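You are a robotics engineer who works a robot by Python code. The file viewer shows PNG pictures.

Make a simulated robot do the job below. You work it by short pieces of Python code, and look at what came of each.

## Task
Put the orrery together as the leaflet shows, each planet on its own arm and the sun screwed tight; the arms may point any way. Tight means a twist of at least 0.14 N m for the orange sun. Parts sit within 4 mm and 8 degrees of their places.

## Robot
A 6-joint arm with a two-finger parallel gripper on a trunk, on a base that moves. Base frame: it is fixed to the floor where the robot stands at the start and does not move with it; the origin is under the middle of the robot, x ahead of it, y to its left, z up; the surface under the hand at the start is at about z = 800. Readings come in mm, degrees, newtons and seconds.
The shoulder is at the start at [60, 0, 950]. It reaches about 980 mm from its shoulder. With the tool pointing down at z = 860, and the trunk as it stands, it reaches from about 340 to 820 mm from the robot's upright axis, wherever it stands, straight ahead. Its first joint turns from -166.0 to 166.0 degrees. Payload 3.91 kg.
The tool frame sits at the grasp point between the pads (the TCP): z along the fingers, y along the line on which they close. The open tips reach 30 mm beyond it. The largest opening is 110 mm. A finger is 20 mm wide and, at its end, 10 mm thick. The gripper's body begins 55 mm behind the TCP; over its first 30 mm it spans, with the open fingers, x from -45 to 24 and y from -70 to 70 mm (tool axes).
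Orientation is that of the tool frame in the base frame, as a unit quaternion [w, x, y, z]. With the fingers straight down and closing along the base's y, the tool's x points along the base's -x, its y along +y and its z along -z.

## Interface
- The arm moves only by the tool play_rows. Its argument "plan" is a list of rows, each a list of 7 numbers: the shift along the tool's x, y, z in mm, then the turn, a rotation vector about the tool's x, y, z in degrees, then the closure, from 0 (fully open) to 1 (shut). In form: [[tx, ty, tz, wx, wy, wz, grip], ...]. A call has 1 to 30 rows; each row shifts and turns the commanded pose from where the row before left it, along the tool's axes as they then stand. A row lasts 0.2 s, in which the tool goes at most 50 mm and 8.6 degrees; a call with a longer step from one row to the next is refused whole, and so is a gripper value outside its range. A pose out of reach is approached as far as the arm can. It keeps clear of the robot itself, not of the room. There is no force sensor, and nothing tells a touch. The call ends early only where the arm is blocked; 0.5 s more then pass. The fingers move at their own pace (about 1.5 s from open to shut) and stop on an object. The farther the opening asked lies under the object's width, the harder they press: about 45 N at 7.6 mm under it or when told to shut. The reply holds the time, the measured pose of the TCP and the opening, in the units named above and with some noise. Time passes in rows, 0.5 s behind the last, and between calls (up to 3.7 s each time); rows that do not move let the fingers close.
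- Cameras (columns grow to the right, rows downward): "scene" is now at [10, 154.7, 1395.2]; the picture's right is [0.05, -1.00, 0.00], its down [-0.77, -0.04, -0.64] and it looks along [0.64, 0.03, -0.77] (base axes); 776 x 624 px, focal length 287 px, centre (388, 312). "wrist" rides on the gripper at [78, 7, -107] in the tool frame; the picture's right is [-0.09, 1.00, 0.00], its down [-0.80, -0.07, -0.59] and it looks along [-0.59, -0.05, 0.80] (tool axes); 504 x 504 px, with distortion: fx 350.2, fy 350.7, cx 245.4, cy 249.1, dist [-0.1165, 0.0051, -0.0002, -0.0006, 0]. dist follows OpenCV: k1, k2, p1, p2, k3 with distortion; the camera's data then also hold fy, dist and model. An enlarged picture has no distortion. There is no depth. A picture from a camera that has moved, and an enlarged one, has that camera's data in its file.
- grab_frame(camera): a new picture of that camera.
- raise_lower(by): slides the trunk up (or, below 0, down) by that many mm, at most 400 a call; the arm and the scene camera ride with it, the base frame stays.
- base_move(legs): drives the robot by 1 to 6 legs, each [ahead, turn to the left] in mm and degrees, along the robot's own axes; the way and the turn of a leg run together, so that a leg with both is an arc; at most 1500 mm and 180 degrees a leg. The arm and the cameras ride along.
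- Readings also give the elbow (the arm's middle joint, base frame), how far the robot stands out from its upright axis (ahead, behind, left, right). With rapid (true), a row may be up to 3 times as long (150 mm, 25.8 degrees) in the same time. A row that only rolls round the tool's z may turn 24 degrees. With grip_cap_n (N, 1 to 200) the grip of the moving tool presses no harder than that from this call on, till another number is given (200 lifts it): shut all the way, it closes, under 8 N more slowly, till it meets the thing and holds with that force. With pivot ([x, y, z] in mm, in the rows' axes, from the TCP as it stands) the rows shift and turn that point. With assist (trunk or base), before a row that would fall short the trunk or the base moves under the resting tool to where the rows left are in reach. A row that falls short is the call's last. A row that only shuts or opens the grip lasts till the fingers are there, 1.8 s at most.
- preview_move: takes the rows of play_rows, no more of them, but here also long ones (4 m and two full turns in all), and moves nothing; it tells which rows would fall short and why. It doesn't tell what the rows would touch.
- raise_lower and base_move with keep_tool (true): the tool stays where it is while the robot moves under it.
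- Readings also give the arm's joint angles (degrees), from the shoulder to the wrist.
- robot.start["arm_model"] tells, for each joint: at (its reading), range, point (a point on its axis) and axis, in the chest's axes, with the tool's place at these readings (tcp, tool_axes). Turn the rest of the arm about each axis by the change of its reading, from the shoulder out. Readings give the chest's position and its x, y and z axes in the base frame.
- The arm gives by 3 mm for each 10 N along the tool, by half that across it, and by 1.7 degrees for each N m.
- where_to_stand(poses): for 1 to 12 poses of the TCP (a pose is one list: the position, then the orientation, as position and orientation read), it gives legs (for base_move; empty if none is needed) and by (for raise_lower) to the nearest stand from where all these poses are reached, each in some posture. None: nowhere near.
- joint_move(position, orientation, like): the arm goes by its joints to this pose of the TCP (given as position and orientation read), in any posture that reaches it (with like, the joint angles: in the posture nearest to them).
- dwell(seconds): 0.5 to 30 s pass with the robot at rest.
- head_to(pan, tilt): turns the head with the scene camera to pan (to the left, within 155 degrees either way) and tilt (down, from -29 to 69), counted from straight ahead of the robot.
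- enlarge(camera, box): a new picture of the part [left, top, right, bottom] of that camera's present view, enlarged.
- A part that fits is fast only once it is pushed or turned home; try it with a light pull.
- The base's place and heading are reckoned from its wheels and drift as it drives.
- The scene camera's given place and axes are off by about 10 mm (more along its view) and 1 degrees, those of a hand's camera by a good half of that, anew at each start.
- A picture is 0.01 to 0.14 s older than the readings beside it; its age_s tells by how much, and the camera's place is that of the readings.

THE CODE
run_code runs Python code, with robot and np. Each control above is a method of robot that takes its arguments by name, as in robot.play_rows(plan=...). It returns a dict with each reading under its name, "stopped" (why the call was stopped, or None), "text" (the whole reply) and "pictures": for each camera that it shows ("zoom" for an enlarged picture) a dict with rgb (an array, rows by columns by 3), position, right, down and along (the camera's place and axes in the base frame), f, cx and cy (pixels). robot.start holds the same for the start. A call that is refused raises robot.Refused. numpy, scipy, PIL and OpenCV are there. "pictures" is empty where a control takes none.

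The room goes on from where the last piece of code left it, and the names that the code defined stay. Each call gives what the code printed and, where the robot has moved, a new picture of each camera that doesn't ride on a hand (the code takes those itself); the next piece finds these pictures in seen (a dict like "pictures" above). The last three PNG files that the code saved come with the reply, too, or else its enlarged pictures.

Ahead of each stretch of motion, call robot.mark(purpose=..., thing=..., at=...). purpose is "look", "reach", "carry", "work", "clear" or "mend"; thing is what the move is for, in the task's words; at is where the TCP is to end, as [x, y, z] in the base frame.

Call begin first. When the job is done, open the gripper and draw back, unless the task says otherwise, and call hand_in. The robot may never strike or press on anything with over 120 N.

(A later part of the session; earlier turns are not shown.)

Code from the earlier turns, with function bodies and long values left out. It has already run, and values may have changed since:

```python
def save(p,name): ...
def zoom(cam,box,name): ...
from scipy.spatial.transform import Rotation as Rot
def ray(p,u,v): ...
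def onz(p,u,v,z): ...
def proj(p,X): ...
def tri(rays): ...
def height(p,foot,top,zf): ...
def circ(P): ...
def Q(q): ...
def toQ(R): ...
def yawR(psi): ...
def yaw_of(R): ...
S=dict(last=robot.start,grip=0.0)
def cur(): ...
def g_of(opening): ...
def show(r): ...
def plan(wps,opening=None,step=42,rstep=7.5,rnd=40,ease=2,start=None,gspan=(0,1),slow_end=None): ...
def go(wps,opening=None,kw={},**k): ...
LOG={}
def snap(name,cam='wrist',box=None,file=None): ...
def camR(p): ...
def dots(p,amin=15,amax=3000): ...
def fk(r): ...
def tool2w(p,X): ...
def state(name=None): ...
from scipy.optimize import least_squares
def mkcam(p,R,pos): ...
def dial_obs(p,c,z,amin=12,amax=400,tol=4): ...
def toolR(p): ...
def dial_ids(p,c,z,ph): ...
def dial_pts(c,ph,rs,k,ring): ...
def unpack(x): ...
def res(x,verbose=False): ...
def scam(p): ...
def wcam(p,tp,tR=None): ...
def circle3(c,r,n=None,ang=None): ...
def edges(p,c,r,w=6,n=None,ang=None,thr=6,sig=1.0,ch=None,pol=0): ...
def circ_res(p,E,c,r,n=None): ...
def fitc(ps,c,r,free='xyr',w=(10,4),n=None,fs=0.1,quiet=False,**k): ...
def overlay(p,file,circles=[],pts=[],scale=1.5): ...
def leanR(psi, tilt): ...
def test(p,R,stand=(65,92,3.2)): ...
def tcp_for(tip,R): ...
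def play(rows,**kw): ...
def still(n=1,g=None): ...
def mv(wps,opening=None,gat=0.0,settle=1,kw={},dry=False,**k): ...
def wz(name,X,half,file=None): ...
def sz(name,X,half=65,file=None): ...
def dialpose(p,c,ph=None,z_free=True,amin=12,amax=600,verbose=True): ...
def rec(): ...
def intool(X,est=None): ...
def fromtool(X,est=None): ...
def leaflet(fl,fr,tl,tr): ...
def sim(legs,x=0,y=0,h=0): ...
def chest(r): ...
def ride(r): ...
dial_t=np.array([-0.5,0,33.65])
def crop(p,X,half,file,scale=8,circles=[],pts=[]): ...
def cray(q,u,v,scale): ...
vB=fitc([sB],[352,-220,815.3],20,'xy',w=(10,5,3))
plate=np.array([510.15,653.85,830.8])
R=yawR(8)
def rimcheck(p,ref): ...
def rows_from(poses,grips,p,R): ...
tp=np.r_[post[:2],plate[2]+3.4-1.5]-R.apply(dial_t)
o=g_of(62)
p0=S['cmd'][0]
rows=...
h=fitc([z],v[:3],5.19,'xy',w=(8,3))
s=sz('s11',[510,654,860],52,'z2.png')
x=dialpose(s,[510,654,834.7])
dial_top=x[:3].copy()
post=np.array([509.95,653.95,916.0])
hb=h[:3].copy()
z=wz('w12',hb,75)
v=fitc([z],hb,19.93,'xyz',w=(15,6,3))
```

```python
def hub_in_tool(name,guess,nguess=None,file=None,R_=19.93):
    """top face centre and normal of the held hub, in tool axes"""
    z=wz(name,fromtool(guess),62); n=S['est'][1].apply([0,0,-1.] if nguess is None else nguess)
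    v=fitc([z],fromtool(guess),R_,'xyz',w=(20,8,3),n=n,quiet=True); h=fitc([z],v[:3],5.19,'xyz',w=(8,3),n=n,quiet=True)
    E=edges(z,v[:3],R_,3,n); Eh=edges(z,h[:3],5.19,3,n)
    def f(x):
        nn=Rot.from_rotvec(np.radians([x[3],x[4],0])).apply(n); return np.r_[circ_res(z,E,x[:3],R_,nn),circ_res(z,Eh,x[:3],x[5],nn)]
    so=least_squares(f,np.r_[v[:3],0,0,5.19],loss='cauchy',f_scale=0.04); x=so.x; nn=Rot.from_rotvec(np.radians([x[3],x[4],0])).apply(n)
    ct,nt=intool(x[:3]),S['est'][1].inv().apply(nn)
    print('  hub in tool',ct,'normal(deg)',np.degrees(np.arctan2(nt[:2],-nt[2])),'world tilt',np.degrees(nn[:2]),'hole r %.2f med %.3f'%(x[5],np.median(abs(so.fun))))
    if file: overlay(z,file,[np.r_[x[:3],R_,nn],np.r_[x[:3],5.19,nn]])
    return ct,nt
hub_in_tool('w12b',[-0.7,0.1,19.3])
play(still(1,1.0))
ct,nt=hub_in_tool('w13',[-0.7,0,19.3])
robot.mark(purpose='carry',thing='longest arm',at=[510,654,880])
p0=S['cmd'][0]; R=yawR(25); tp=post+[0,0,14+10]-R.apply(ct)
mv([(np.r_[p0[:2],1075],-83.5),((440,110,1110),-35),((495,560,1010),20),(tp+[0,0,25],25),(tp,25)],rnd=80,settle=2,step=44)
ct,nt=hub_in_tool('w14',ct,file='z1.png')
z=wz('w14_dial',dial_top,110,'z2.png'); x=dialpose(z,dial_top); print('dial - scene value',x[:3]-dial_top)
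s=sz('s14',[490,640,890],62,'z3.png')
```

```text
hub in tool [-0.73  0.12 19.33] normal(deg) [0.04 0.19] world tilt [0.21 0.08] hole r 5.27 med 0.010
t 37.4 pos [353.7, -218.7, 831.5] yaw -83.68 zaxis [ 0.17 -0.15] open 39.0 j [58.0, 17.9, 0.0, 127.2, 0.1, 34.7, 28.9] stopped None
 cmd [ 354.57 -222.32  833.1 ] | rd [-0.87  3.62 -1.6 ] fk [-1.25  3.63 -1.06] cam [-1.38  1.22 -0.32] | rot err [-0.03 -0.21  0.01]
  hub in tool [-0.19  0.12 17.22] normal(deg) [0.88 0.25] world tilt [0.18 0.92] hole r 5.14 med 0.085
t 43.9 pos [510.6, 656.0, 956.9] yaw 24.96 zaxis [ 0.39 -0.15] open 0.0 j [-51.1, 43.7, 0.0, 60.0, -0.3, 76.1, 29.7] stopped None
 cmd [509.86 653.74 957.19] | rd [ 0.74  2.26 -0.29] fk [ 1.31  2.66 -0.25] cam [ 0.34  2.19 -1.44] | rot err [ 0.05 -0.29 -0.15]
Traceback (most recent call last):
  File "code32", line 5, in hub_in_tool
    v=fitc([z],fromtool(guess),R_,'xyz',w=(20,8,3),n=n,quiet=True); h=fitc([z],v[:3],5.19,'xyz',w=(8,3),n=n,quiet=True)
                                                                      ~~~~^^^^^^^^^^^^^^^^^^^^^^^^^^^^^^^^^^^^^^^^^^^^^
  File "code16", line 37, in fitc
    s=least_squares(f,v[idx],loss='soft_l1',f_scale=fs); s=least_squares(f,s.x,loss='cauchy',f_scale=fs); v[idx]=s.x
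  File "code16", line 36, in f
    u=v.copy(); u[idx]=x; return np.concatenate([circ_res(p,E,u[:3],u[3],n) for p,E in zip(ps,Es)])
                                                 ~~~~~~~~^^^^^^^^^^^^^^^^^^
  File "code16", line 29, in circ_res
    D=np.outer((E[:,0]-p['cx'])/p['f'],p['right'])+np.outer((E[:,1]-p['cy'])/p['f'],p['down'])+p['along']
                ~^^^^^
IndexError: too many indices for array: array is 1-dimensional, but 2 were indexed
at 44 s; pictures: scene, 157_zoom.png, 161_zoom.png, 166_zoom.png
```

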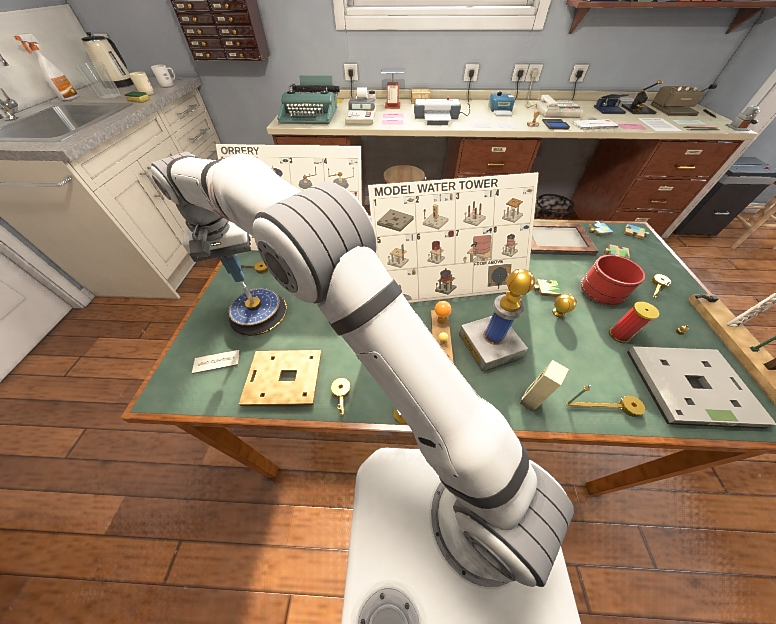

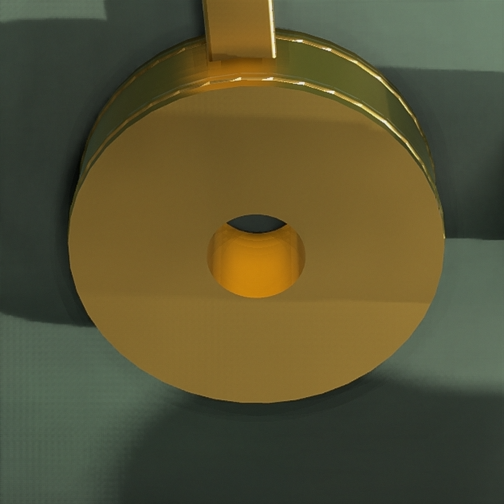

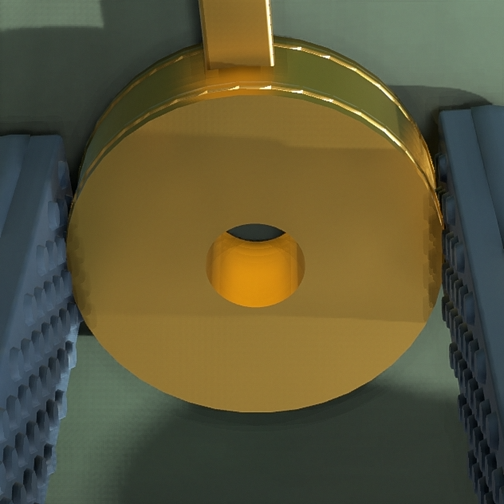

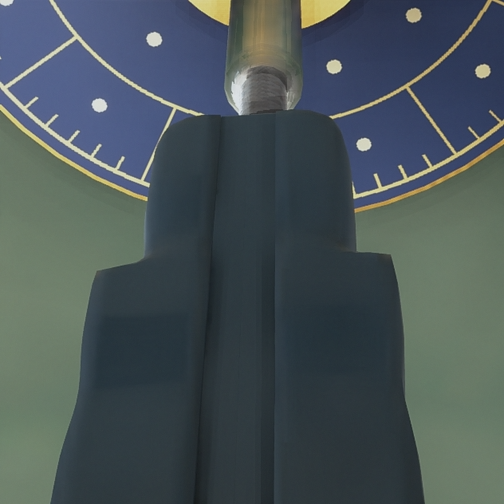

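```python
sB2=sz('s14_B',[350,-170,830],65,'z1.png')
vB2=fitc([sB2],onz(scam(seen['scene']),632,406,815),19.93,'xy',w=(25,10,3)); print(vB)
z=wz('w14_dial',dial_top,110,'z2.png'); x=dialpose(z,dial_top); print('dial - scene value',x[:3]-dial_top)
for n in ('w12b','w13'):
    z=LOG[n]; est=z['est']; c=fromtool([-1.3,0,19.3],est); v=fitc([z],c,5.25,'xy',w=(12,4,3)); v=fitc([z],v[:3],19.93,'xyz',w=(4,2.5),ang=np.r_[130:410:3]-83.5+90,fs=0.03); print(intool(v[:3],est))
s=sz('s14',[500,650,930],52,'z3.png')
```

```text
fit [ 346.58 -217.55  815.     19.93] n 86 med 0.039 inl 0.78
[ 352.47 -219.52  815.3    20.  ]
  dial [508.56 654.38 834.39] tilt [-0.01  0.29] ph 11.68 n 22 med 0.05
dial - scene value [-1.34  0.42  0.03]
  fit [ 354.76 -223.01  813.8     5.25] n 88 med 0.022 inl 1.00
  fit [ 354.74 -223.    813.83   19.93] n 89 med 0.019 inl 0.93
[-0.69  0.1  19.27]
  fit [ 354.74 -224.21  813.8     5.25] n 90 med 0.083 inl 1.00
  fit [ 354.68 -223.29  815.21   19.93] n 78 med 0.021 inl 0.92
[-0.98  0.01 17.89]
at 44 s; pictures: z1.png, z2.png, z3.png
```

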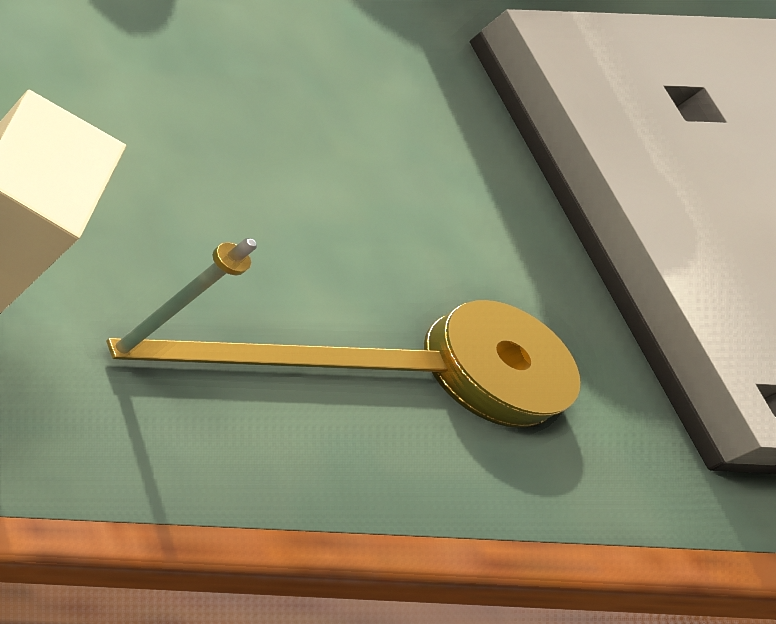

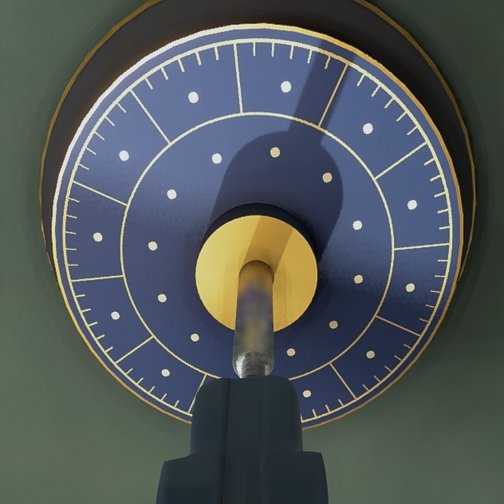

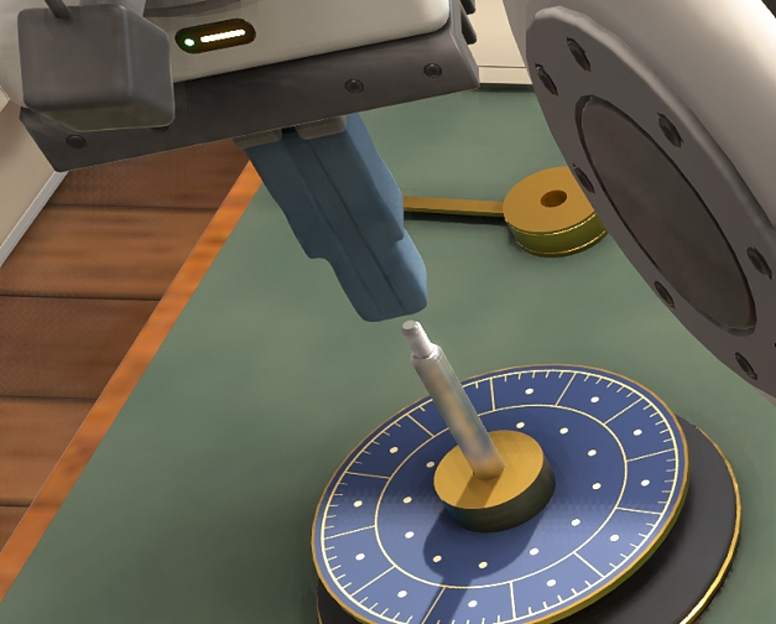

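```python
e=onz(sB2,122,349,809.5); print(e,np.degrees(np.arctan2(*(e-vB2[:3])[1::-1])))
robot.mark(purpose='mend',thing='longest arm',at=[348.7,-220.3,832])
p0=S['cmd'][0]; psi=-86
mv([(p0+[-5,-20,60],22),((445,170,1105),-35),((365,-190,1060),-80),((348.7,-220.3,875),psi)],opening=62,gat=0.1,rnd=70,settle=2,step=46)
z=wz('w15',[348.7,-220.3,815],62)
v=fitc([z],[348.7,-220.3,814.6],5.25,'xy',w=(25,8,3)); v=fitc([z],v[:3],19.93,'xyz',w=(6,3),fs=0.03); overlay(z,'z1.png',[v])
snap('w15f',file='z2.png');
```

```text
[337.04 -87.61 809.5 ] 94.19818629763715
t 49.6 pos [346.6, -216.4, 873.6] yaw -86.11 zaxis [ 0.33 -0.15] open 61.8 j [58.4, 12.6, 0.0, 126.1, 0.3, 41.0, 30.8] stopped None
 cmd [ 348.71 -220.28  875.  ] | rd [-2.11  3.88 -1.4 ] fk [ 0.17  4.06 -1.02] cam [-2.62  2.89  0.83] | rot err [-0.08 -0.26 -0.05]
  fit [ 347.15 -221.94  814.6     5.25] n 90 med 0.060 inl 0.99
  fit [ 347.16 -220.2   817.64   19.93] n 74 med 0.051 inl 0.58
at 50 s; pictures: scene, z1.png, z2.png
```

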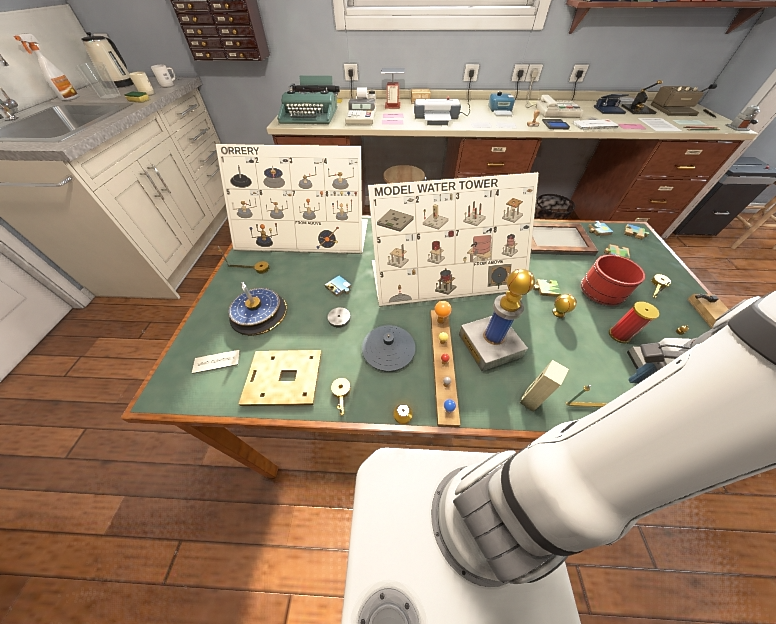

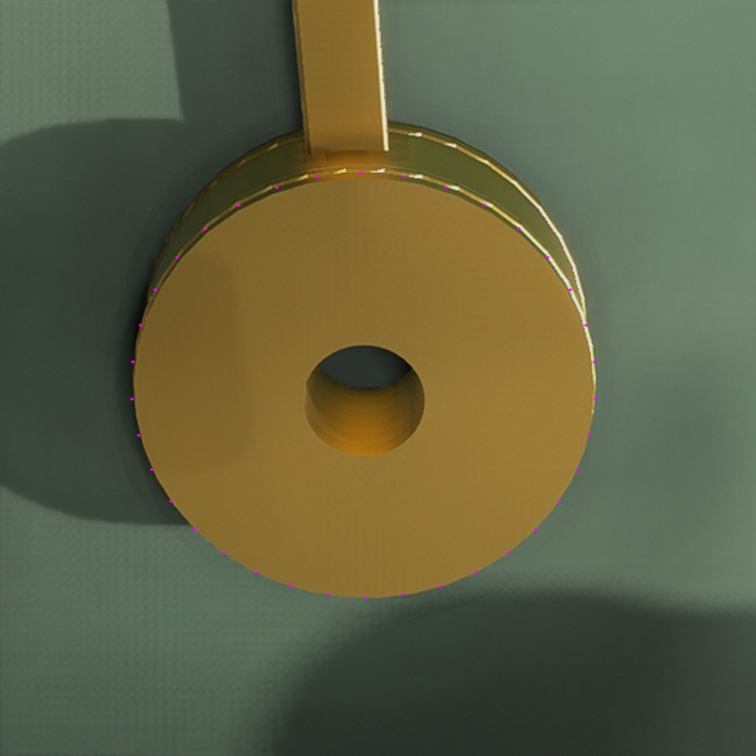

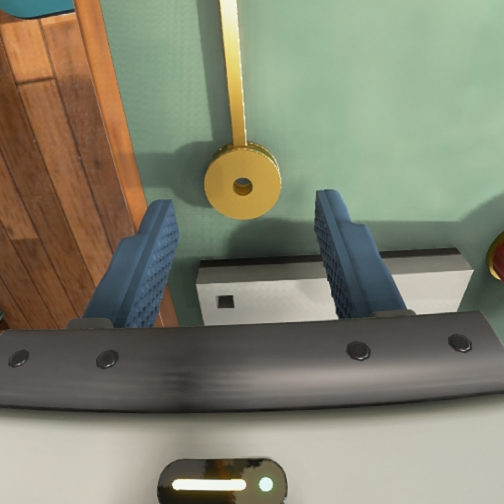

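```python
def hubfit(z,c,n=None,R_=19.93,w0=20,quiet=True):
    n=np.array([0,0,1.]) if n is None else np.array(n); c=np.array(c,float)
    h=fitc([z],c,5.26,'xy',w=(w0,8,3),n=n,quiet=True)
    d=h[:3]-z['position']; az=np.degrees(np.arctan2(d[1],d[0])); ang=az+np.arange(-80,81,2.)
    x=np.r_[h[:3]]
    for w in (8,4,2.5):
        E=edges(z,x,R_,w,n,ang=ang,thr=3); Eh=edges(z,x,5.26,w,n,thr=3)
        so=least_squares(lambda x:np.r_[circ_res(z,E,x,R_,n),circ_res(z,Eh,x,5.26,n)],x,loss='cauchy',f_scale=0.05); x=so.x
    return x,np.median(abs(so.fun))
def hub_in_tool(name,guess,nguess=None,file=None,R_=19.93):
    z=wz(name,fromtool(guess),62); n=S['est'][1].apply([0,0,-1.] if nguess is None else nguess)
    x,m=hubfit(z,fromtool(guess),n); ct=intool(x); print('  hub in tool',ct,'med %.3f'%m)
    if file: overlay(z,file,[np.r_[x,R_,n],np.r_[x,5.26,n]])
    return ct
for n in ('w11','w12b','w13','w15'):
    z=LOG[n]; x,m=hubfit(z,[354.7,-223,814] if n!='w15' else [347.15,-221.9,814.6]); print(n,x,m,intool(x,z['est']))
hb=x
mv([(np.r_[hb[:2],850],psi),(np.r_[hb[:2],831.5],psi)],step=16,rnd=10,settle=1)
ct=hub_in_tool('w16',[0,0,17.5])
```

```text
w11 [ 354.55 -222.39  814.47] 0.01339307597043593 [-2.76  1.79 70.54]
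w12b [ 354.74 -222.96  813.88] 0.015245215506419107 [-0.66  0.11 19.23]
w13 [ 354.69 -223.23  815.29] 0.015115226472409038 [-0.91  0.03 17.81]
w15 [ 347.14 -221.18  816.13] 0.013402788533128707 [-0.77 -1.6  58.87]
t 51.0 pos [345.0, -217.6, 830.3] yaw -86.11 zaxis [ 0.33 -0.15] open 61.8 j [58.8, 17.5, 0.0, 128.2, 0.3, 34.0, 30.4] stopped None
 cmd [ 347.15 -221.21  831.51] | rd [-2.15  3.61 -1.21] fk [-0.93  3.89 -0.97] cam [-1.92  2.6  -0.11] | rot err [ 0.02 -0.35  0.  ]
  hub in tool [ 0.19  1.44 16.21] med 0.019
at 51 s; pictures: scene, 183_zoom.png
```

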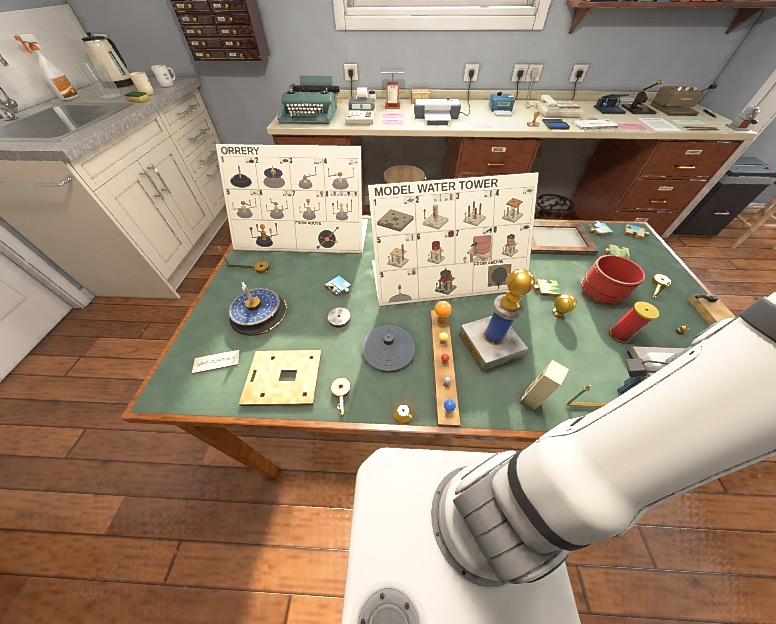

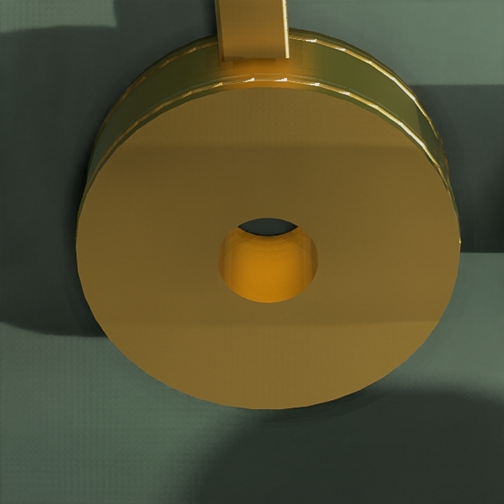

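```python
play([[0,1.2,-0.5,0,0,0,S['grip']]]+still(1,1.0)+still(2,1.0))
ct=hub_in_tool('w17',[0,0,16.7],file='z1.png')
play([[0,0,-2,0,0,0,1.0],[0,0,-3,0,0,0,1.0],[0,0,-3,0,0,0,1.0]]+still(2,1.0))
snap('w18f',file='z3.png')
ct=hub_in_tool('w18',ct,file='z2.png')
```

```text
t 52.3 pos [346.3, -218.6, 830.5] yaw -86.11 zaxis [ 0.33 -0.15] open 39.3 j [58.7, 17.6, 0.0, 128.0, 0.3, 34.2, 30.5] stopped None
 cmd [ 348.35 -221.12  832.01] | rd [-2.05  2.52 -1.51] fk [-1.2   3.48 -1.24] cam [-2.18  1.73 -0.22] | rot err [ 0.03 -0.33  0.07]
  hub in tool [ 0.46  0.05 16.77] med 0.017
t 53.4 pos [347.6, -216.9, 839.6] yaw -86.11 zaxis [ 0.33 -0.15] open 39.3 j [58.7, 16.5, 0.0, 127.7, 0.2, 35.5, 30.6] stopped None
 cmd [ 348.35 -221.12  840.01] | rd [-0.75  4.22 -0.41] fk [-1.22  3.2  -0.5 ] cam [-1.4   1.26 -0.1 ] | rot err [-0.06 -0.34  0.05]
  hub in tool [ 0.44  0.05 16.78] med 0.015
at 53 s; pictures: scene, z1.png, z3.png, z2.png
```

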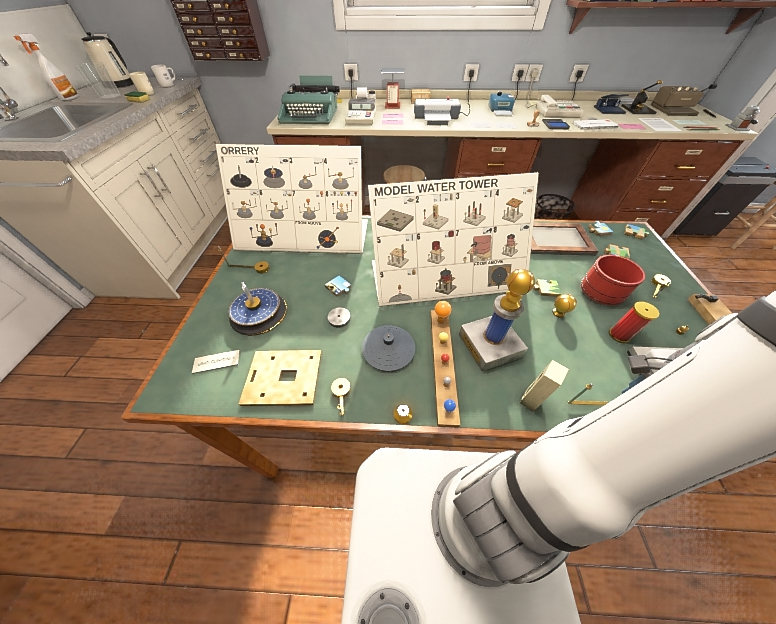

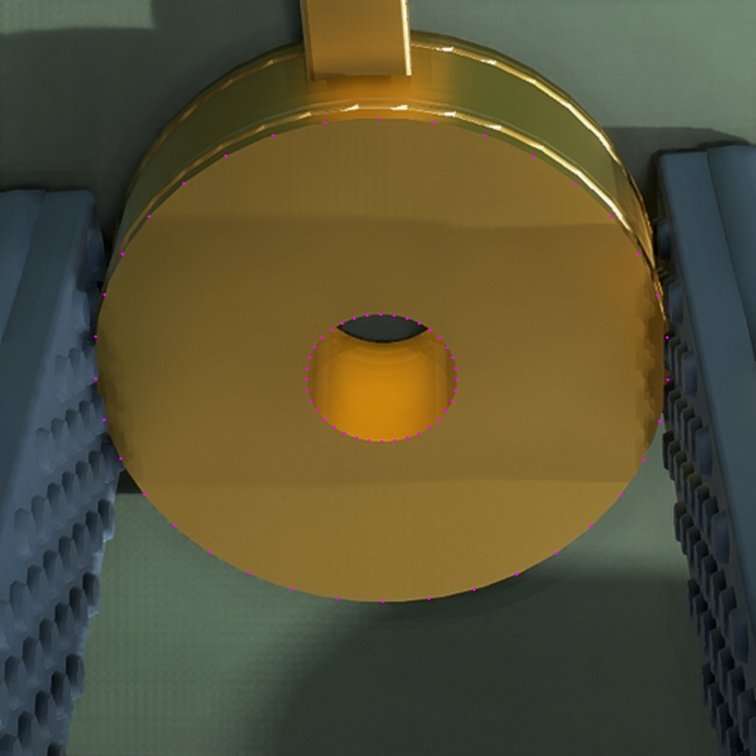

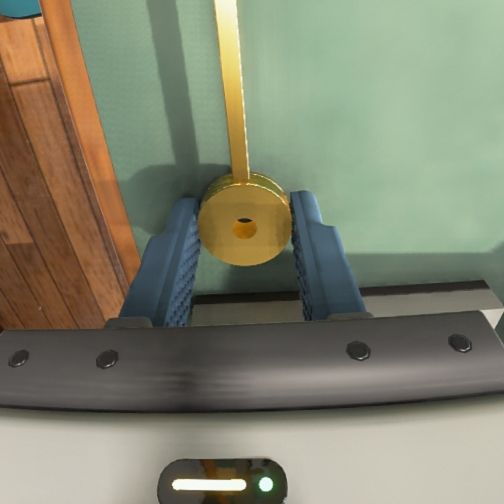

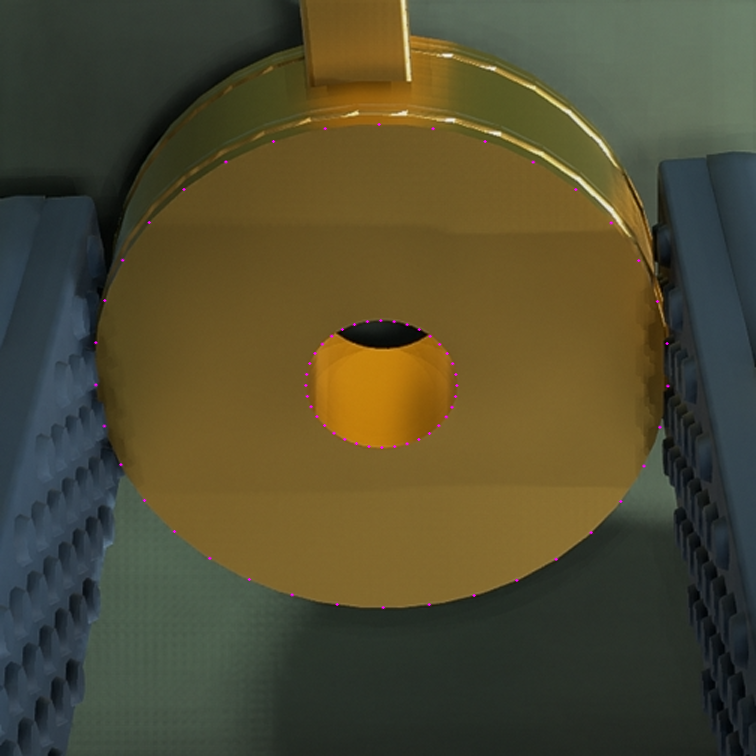

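```python
robot.mark(purpose='carry',thing='longest arm',at=[510,654,880])
p0=S['cmd'][0]
mv([(np.r_[p0[:2],990],psi)],settle=0,step=30,ease=3)
ct=hub_in_tool('w19',ct,file='z2.png')
```

```text
t 55.4 pos [347.4, -216.4, 988.9] yaw -86.11 zaxis [ 0.33 -0.15] open 39.3 j [58.6, 2.8, 0.0, 117.3, 0.2, 59.5, 30.7] stopped None
 cmd [ 348.33 -221.17  990.01] | rd [-0.93  4.77 -1.11] fk [-0.56  4.02 -0.47] cam [-2.35  1.76  0.04] | rot err [-0.09 -0.36 -0.03]
  hub in tool [ 0.47  0.05 16.76] med 0.022
at 55 s; pictures: scene, z2.png
```

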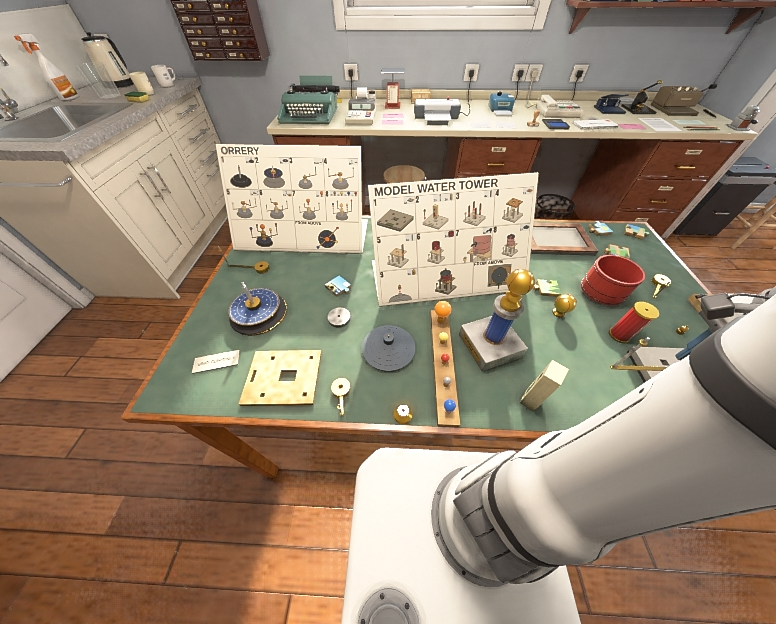

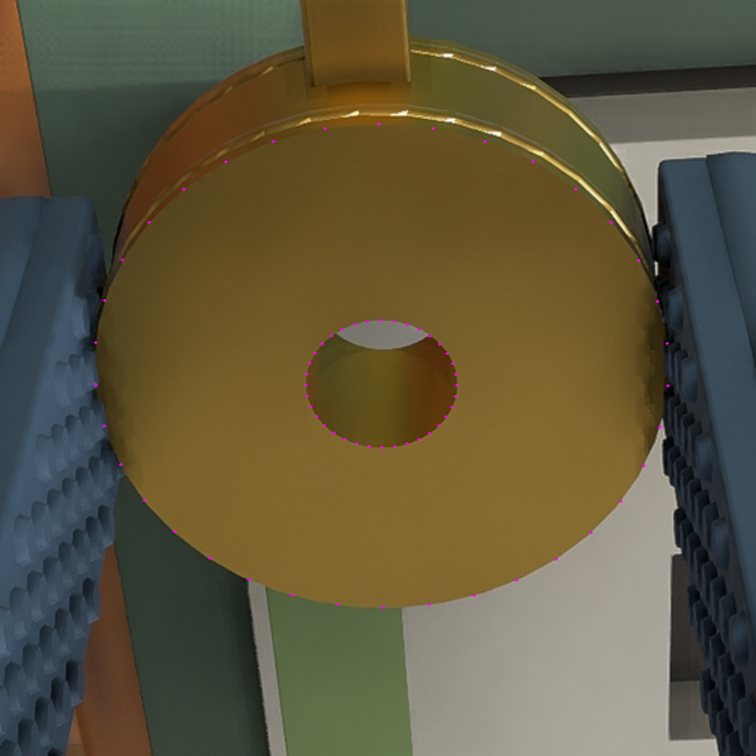

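```python
Rg=Rot.from_rotvec(np.radians([0.0,-0.33,0.05]))*S['cmd'][1]   # the tool as it stood when the part lay flat
S['cmd']=(S['cmd'][0],Rot.from_rotvec(np.radians([0,-0.22,0]))*S['cmd'][1])
def RZ(a): return Rot.from_euler('z',a,degrees=True)
R=RZ(25-psi)*Rg; nt=Rg.inv().apply([0,0,1.])
tp=post+[-0.7,0.3,14+8]-R.apply(ct)
mv([((365,-185,1090),RZ(5)*Rg),((440,110,1110),RZ(50)*Rg),((495,560,1010),RZ(105)*Rg),(tp+[0,0,25],R),(tp,R)],rnd=80,settle=3,step=40,ease=3)
def align(name,ct,nt,file=None):
    """hub's axis against the post's, seen by the wrist camera"""
    ct=hub_in_tool(name,ct,nt,file)
    z=wz(name+'_dial',dial_top,130); x=dialpose(z,dial_top)
    n=Rot.from_rotvec(np.radians([x[3],x[4],0])).apply([0,0,1.]); H=fromtool(ct); nh=S['est'][1].apply(nt); B=H-14*nh
    d=B-x[:3]; hgt=d@n; off=d-hgt*n
    print('  hub bottom above dial face %.2f (tip is at 81.6), off axis'%hgt,off,'tilt',np.degrees((nh-n)[:2]))
    return ct,x,off,hgt
ct,x,off,hgt=align('w20',ct,nt)
save(LOG['w20_dial'],'z1.png'); s=sz('s20',[480,640,900],62,'z2.png')
```

```text
t 62.1 pos [508.7, 657.7, 953.8] yaw 24.82 zaxis [-0.21  0.42] open 39.3 j [-51.1, 43.8, 0.0, 60.2, 0.5, 75.7, 29.6] stopped None
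 cmd [509.77 654.31 954.76] | rd [-1.07  3.39 -0.96] fk [-0.55  4.24 -0.32] cam [-1.51  3.05 -0.7 ] | rot err [ 0.17  0.08 -0.2 ]
  hub in tool [ 0.49  0.07 16.69] med 0.012
  dial [510.81 652.44 834.79] tilt [-0.22 -0.15] ph 11.76 n 20 med 0.04
  hub bottom above dial face 89.29 (tip is at 81.6), off axis [-1.33  1.47 -0.01] tilt [ 0.18 -0.21]
at 62 s; pictures: scene, z1.png, z2.png
```

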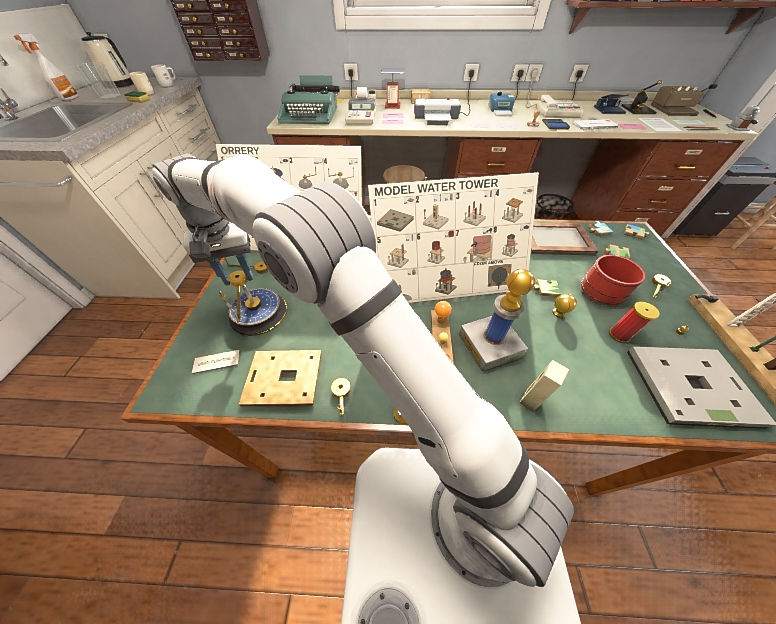

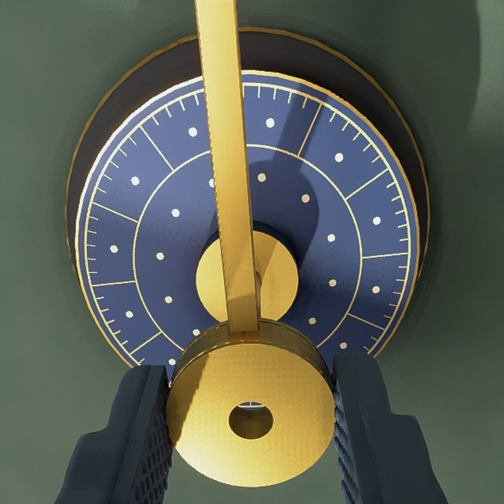

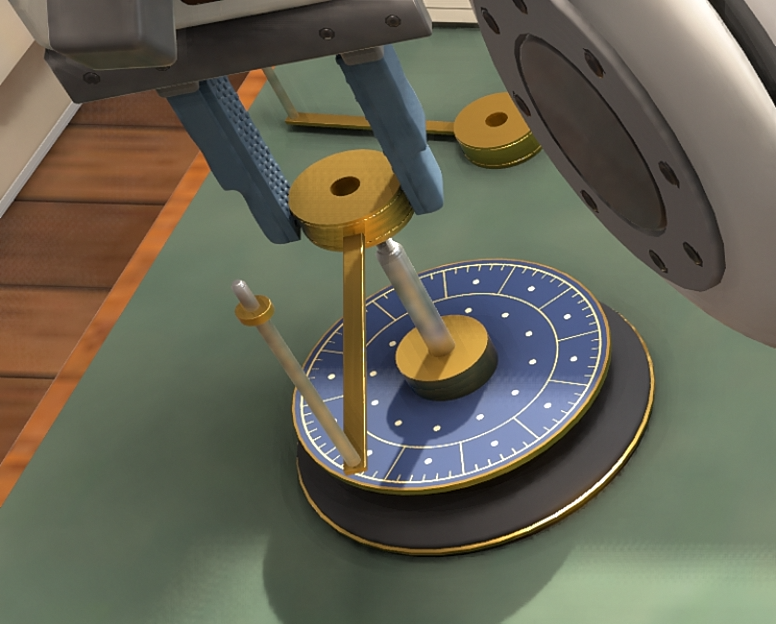

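```python
def line(targets,R=None,settle=2,g=None):
    R=R or S['cmd'][1]; g=S['grip'] if g is None else g
    return rows_from([(np.array(t,float),R) for t in targets],[g]*len(targets),*S['cmd'])+still(settle,g)
p0=S['cmd'][0]; c=-off*[1,1,0]
play(line([p0+0.7*c-[0,0,2],p0+c-[0,0,6],p0+c-[0,0,11],p0+c-[0,0,15],p0+c-[0,0,hgt-72]],settle=3))
ct,x,off,hgt=align('w21',ct,nt,'z1.png')
```

```text
t 64.0 pos [510.6, 656.1, 937.2] yaw 24.82 zaxis [-0.21  0.42] open 39.3 j [-50.8, 44.2, 0.0, 62.2, 0.5, 73.3, 29.4] stopped None
 cmd [511.12 652.84 937.45] | rd [-0.52  3.26 -0.25] fk [ 0.57  3.08 -0.51] cam [-0.9   2.44  1.05] | rot err [ 0.1   0.1  -0.01]
  hub in tool [ 0.47  0.07 16.71] med 0.013
  dial [510.2  653.2  834.95] tilt [-0.2  -0.11] ph 11.77 n 16 med 0.04
  hub bottom above dial face 71.78 (tip is at 81.6), off axis [ 0.57 -0.68  0.  ] tilt [ 0.14 -0.19]
at 64 s; pictures: scene, z1.png
```

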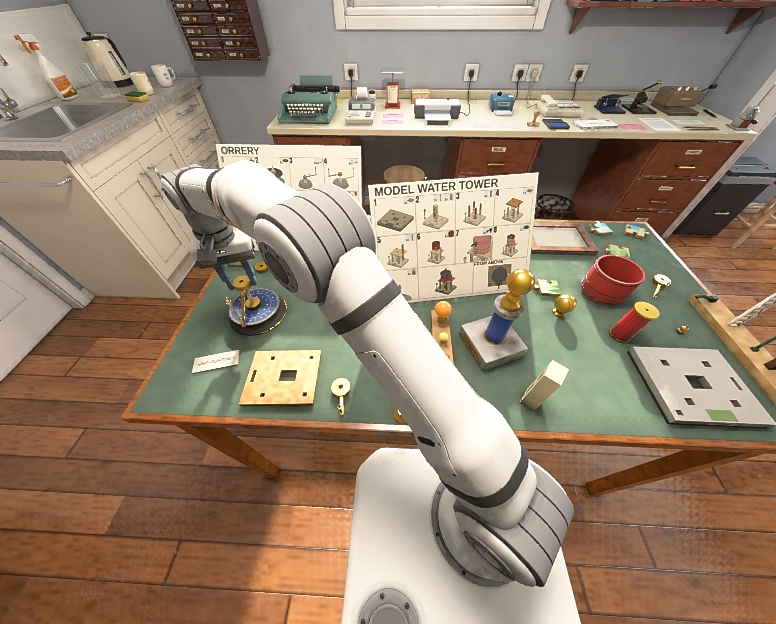

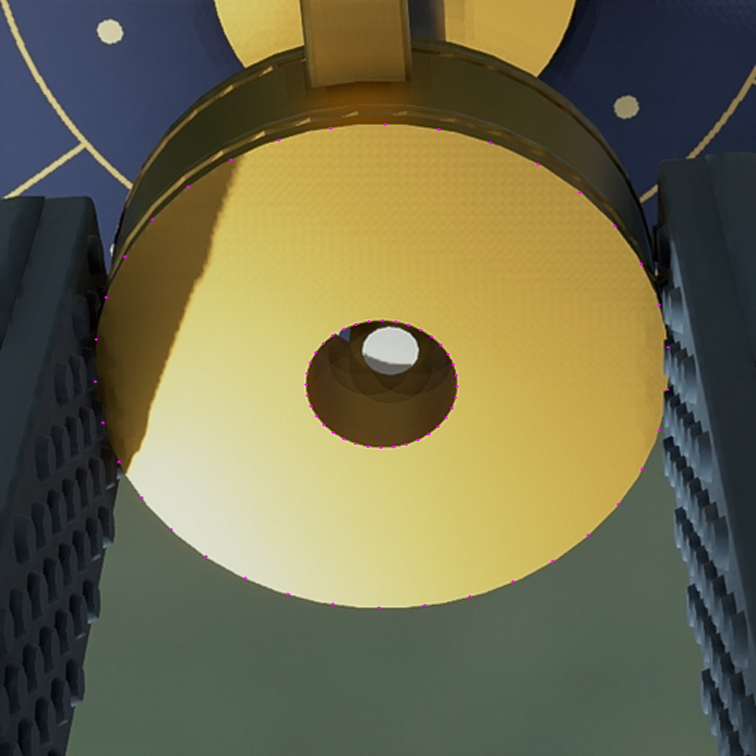

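```python
def slide(x,off,hgt,seat,press=1.5,gain=0.7):
    n=Rot.from_rotvec(np.radians([x[3],x[4],0])).apply([0,0,1.]); p0=S['cmd'][0]; c=-gain*off; D=hgt-seat+press
    ds=[1.0,3.5,7,12]; 
    ds=[d for d in ds if d<D-5]
    while D-ds[-1]>16: ds.append(ds[-1]+min(10,D-ds[-1]-9))
    if D-ds[-1]>8: ds.append(D-6)
    ds+=[D-2.5,D]
    return play(line([p0+c-n*d for d in ds],settle=2))
slide(x,off,hgt,12.6)
ct,x,off,hgt=align('w22',ct,nt,'z1.png'); s=sz('s22',[480,640,880],62,'z2.png')
```

```text
t 66.6 pos [510.0, 655.9, 878.0] yaw 24.82 zaxis [-0.1   0.45] open 39.3 j [-50.9, 46.8, 0.0, 66.8, 0.5, 66.1, 29.3] stopped None
 cmd [510.82 653.05 876.75] | rd [-0.82  2.85  1.25] fk [-0.17  3.46  1.  ] cam [-0.72  1.78  1.66] | rot err [ 0.13  0.1  -0.16]
  hub in tool [ 0.57  0.09 16.59] med 0.016
  dial [509.93 653.45 833.49] tilt [-0.18 -0.11] ph 11.78 n 15 med 0.05
  hub bottom above dial face 12.67 (tip is at 81.6), off axis [ 0.32 -0.52  0.  ] tilt [ 0.14 -0.17]
at 67 s; pictures: scene, z1.png, z2.png
```

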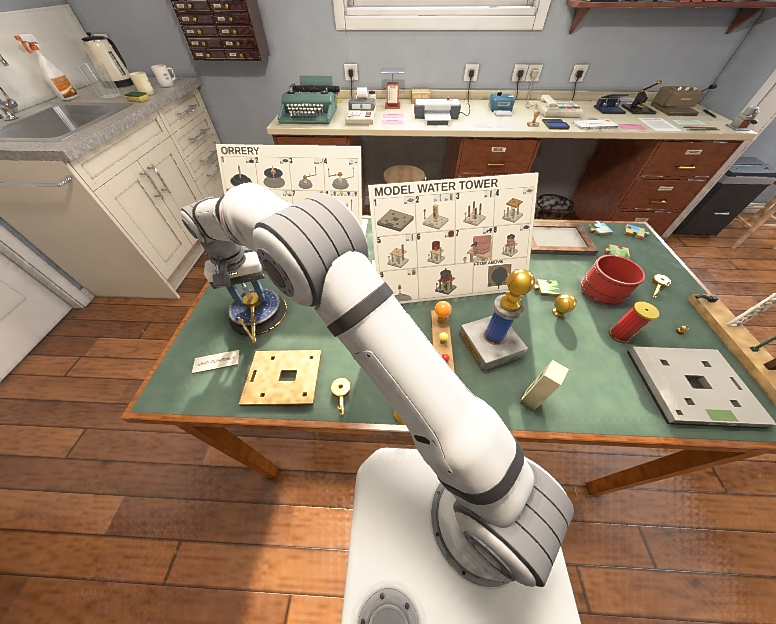

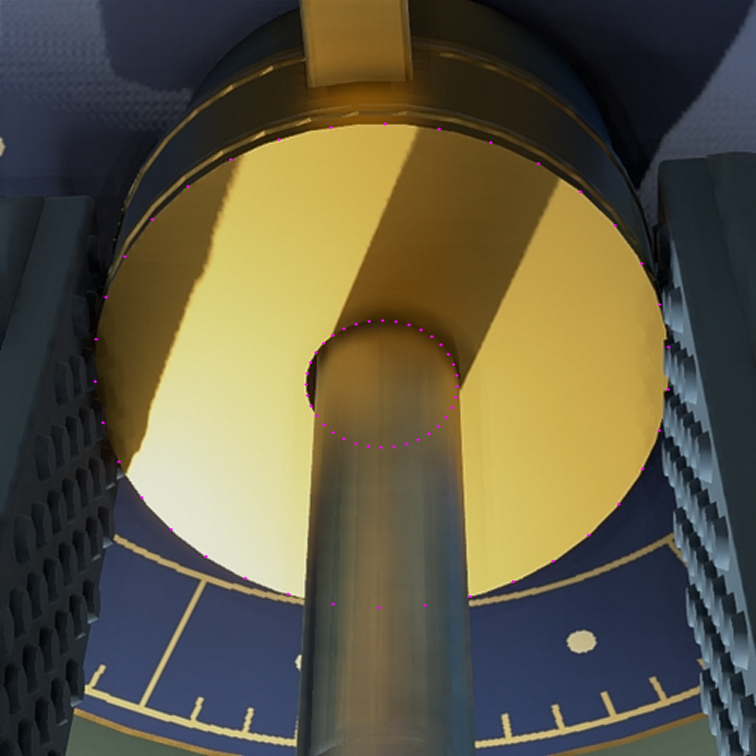

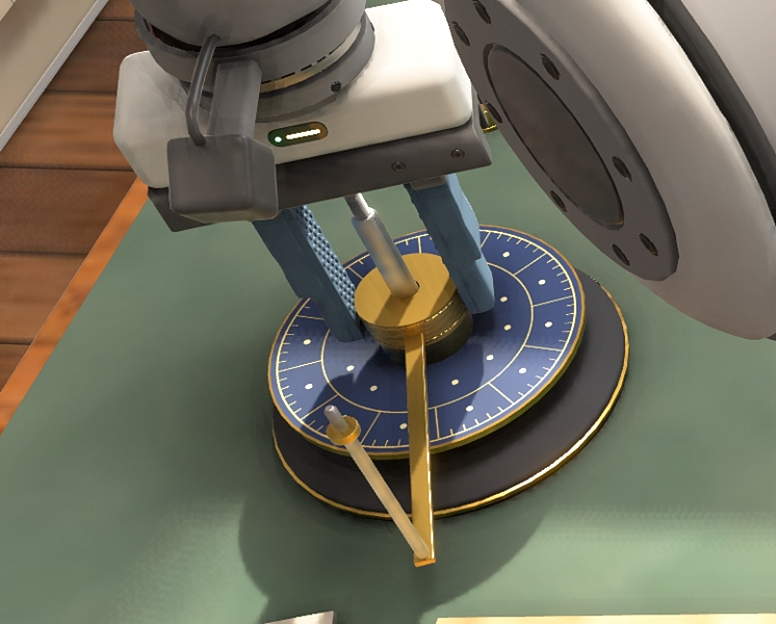

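```python
def grasp_pose(hubtop,psi,th,clear=1.0,xc=5.0):
    """TCP so that the hub's axis crosses the fingers' end at tool x=xc, lowest corner `clear` above the table"""
    R=leanR(psi,th); zt=hubtop[2]-14+clear+(10-xc)*np.sin(np.radians(th))
    return np.r_[hubtop[:2],zt]-R.apply([xc,0,30]),R
hubA=np.array([679.6,709.0,815.0])
gp,RA=grasp_pose(hubA,65,19); hov=gp-RA.apply([0,0,45]); print(gp,hov)
p0,Rn=S['cmd']; o=g_of(62); S['grip']=o
rows=still(1,o)+mv([(p0+[0,0,108],Rn),(hov+[-25,-15,55],RA),(hov,RA)],rnd=35,settle=3,dry=True,step=36)
print(len(rows),robot.preview_move(plan=rows+rows_from([(gp,RA)],[o],hov,RA))['text'])
```

```text
[677.47 704.43 833.62] [671.28 691.15 876.17]
17 every row is in reach
at 67 s; pictures: scene
```

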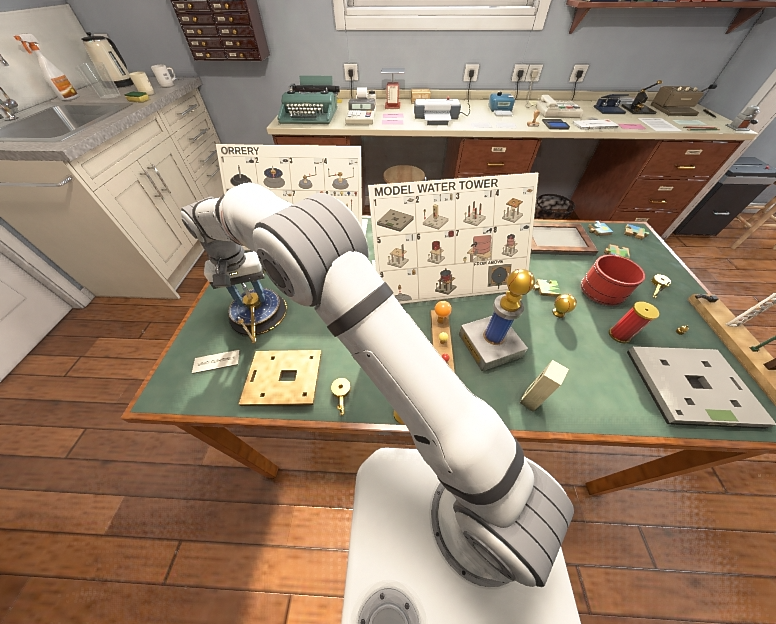

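```python
robot.mark(purpose='clear',thing='longest arm',at=[float(v) for v in p0+[0,0,90]])
play(still(1,o)+mv([(p0+[0,0,90],Rn)],settle=0,dry=True,step=36,ease=1))
robot.mark(purpose='reach',thing='second-longest arm',at=[float(v) for v in gp])
mv([(hov+[-35,-18,85],RA),(hov,RA)],rnd=50,settle=3,step=36)
z=wz('w23',hubA,62); x,m=hubfit(z,hubA,w0=25); print(x,m); overlay(z,'z1.png',[np.r_[x,19.93],np.r_[x,5.26]])
snap('w23f',file='z2.png'); s=sz('s23',[580,680,880],80,'z3.png')
```

```text
t 68.7 pos [509.9, 654.9, 967.5] yaw 24.82 zaxis [-0.21  0.42] open 62.3 j [-50.8, 43.3, 0.0, 59.1, 0.4, 77.3, 29.4] stopped None
 cmd [510.79 653.06 966.75] | rd [-0.89  1.84  0.75] fk [0.91 2.35 0.73] cam [-0.02  0.93 -0.77] | rot err [ 0.16  0.14 -0.25]
t 72.1 pos [672.2, 693.5, 877.8] yaw 64.80 zaxis [ 7.68 16.79] open 62.3 j [-41.6, 61.9, 0.0, 39.3, 7.4, 61.2, -22.2] stopped None
 cmd [671.29 691.18 876.22] | rd [0.91 2.32 1.58] fk [-0.11  2.53 -0.05] cam [-1.25  0.86  1.55] | rot err [-0.    0.26 -0.17]
[680.04 710.79 814.36] 0.016912900570758005
at 72 s; pictures: scene, z1.png, z2.png, z3.png
```

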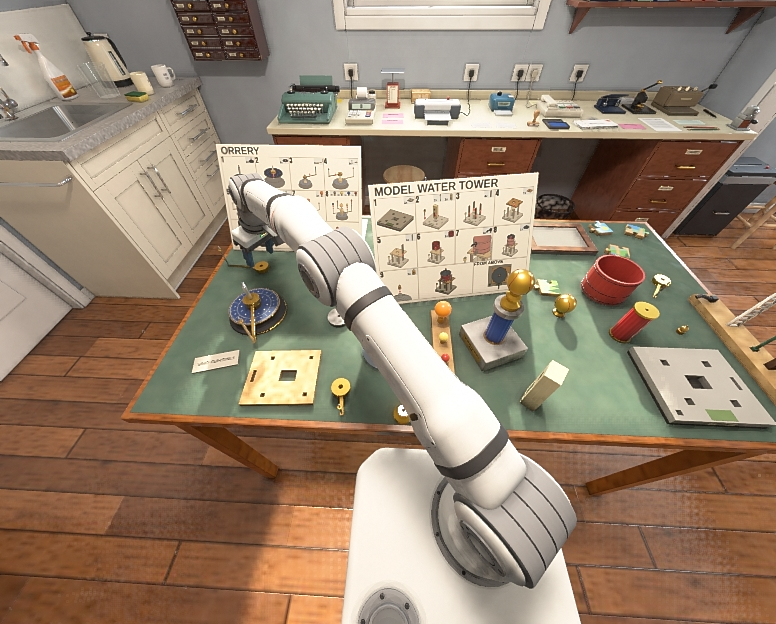

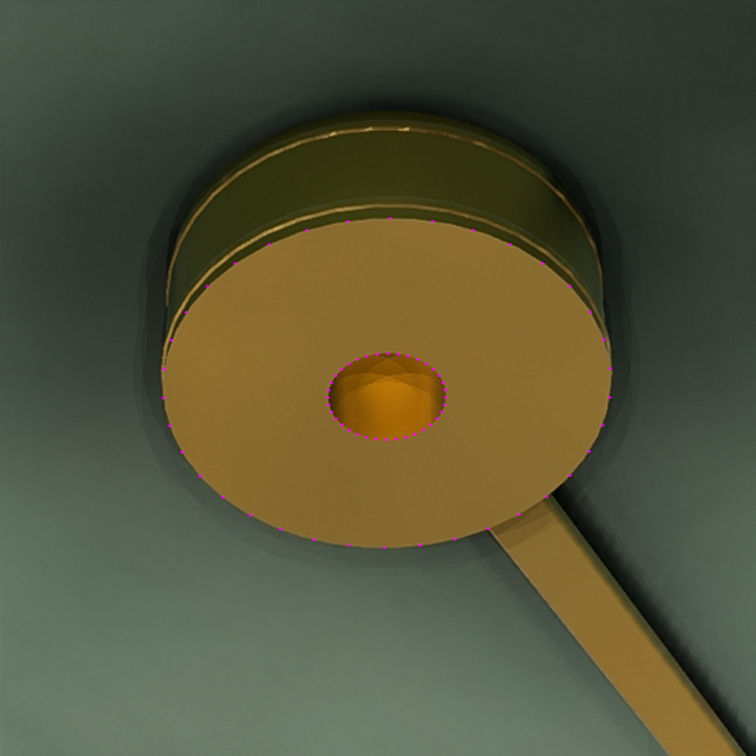

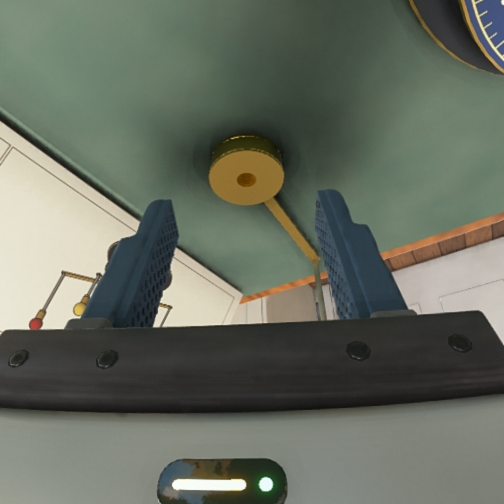

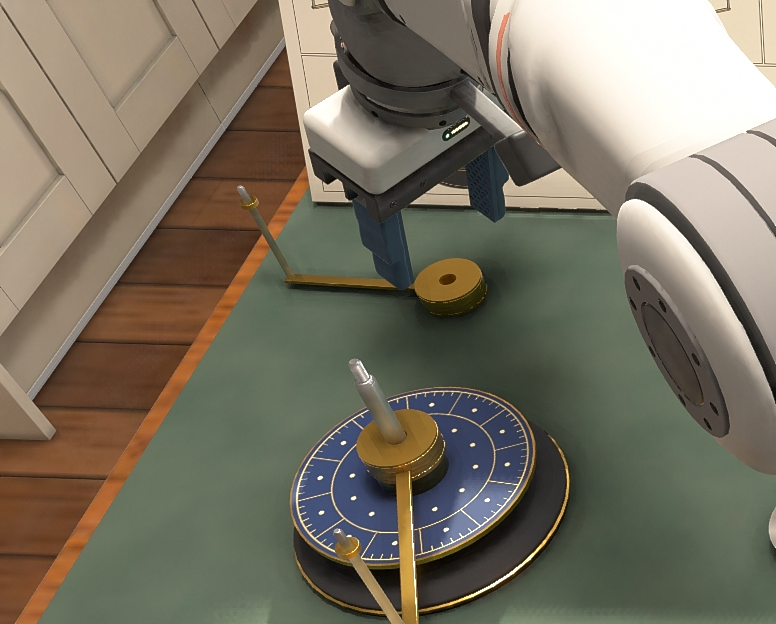

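```python
hubA=x.copy(); gp,RA=grasp_pose(hubA,65,19,clear=1.2)
mv([(gp-RA.apply([0,0,18]),RA),(gp,RA)],step=16,rnd=10,settle=2)
nt=RA.inv().apply([0,0,1.]); want=RA.inv().apply(hubA-gp); print('want',want)
ct=hub_in_tool('w24',want,nt,'z1.png'); print('error in world',RA.apply(ct-want))
```

```text
t 73.5 pos [675.0, 708.8, 832.0] yaw 64.80 zaxis [ 7.68 16.79] open 62.3 j [-42.1, 68.0, 0.0, 33.7, 7.2, 60.6, -21.7] stopped None
 cmd [677.88 706.2  833.21] | rd [-2.88  2.6  -1.21] fk [-1.3   2.07 -0.35] cam [-3.84  1.3  -0.17] | rot err [-0.07  0.29 -0.12]
want [ 1.36 -0.   19.44]
  hub in tool [ 0.1  -1.89 18.33] med 0.024
error in world [ 2.06 -0.04  1.46]
at 73 s; pictures: scene, z1.png
```

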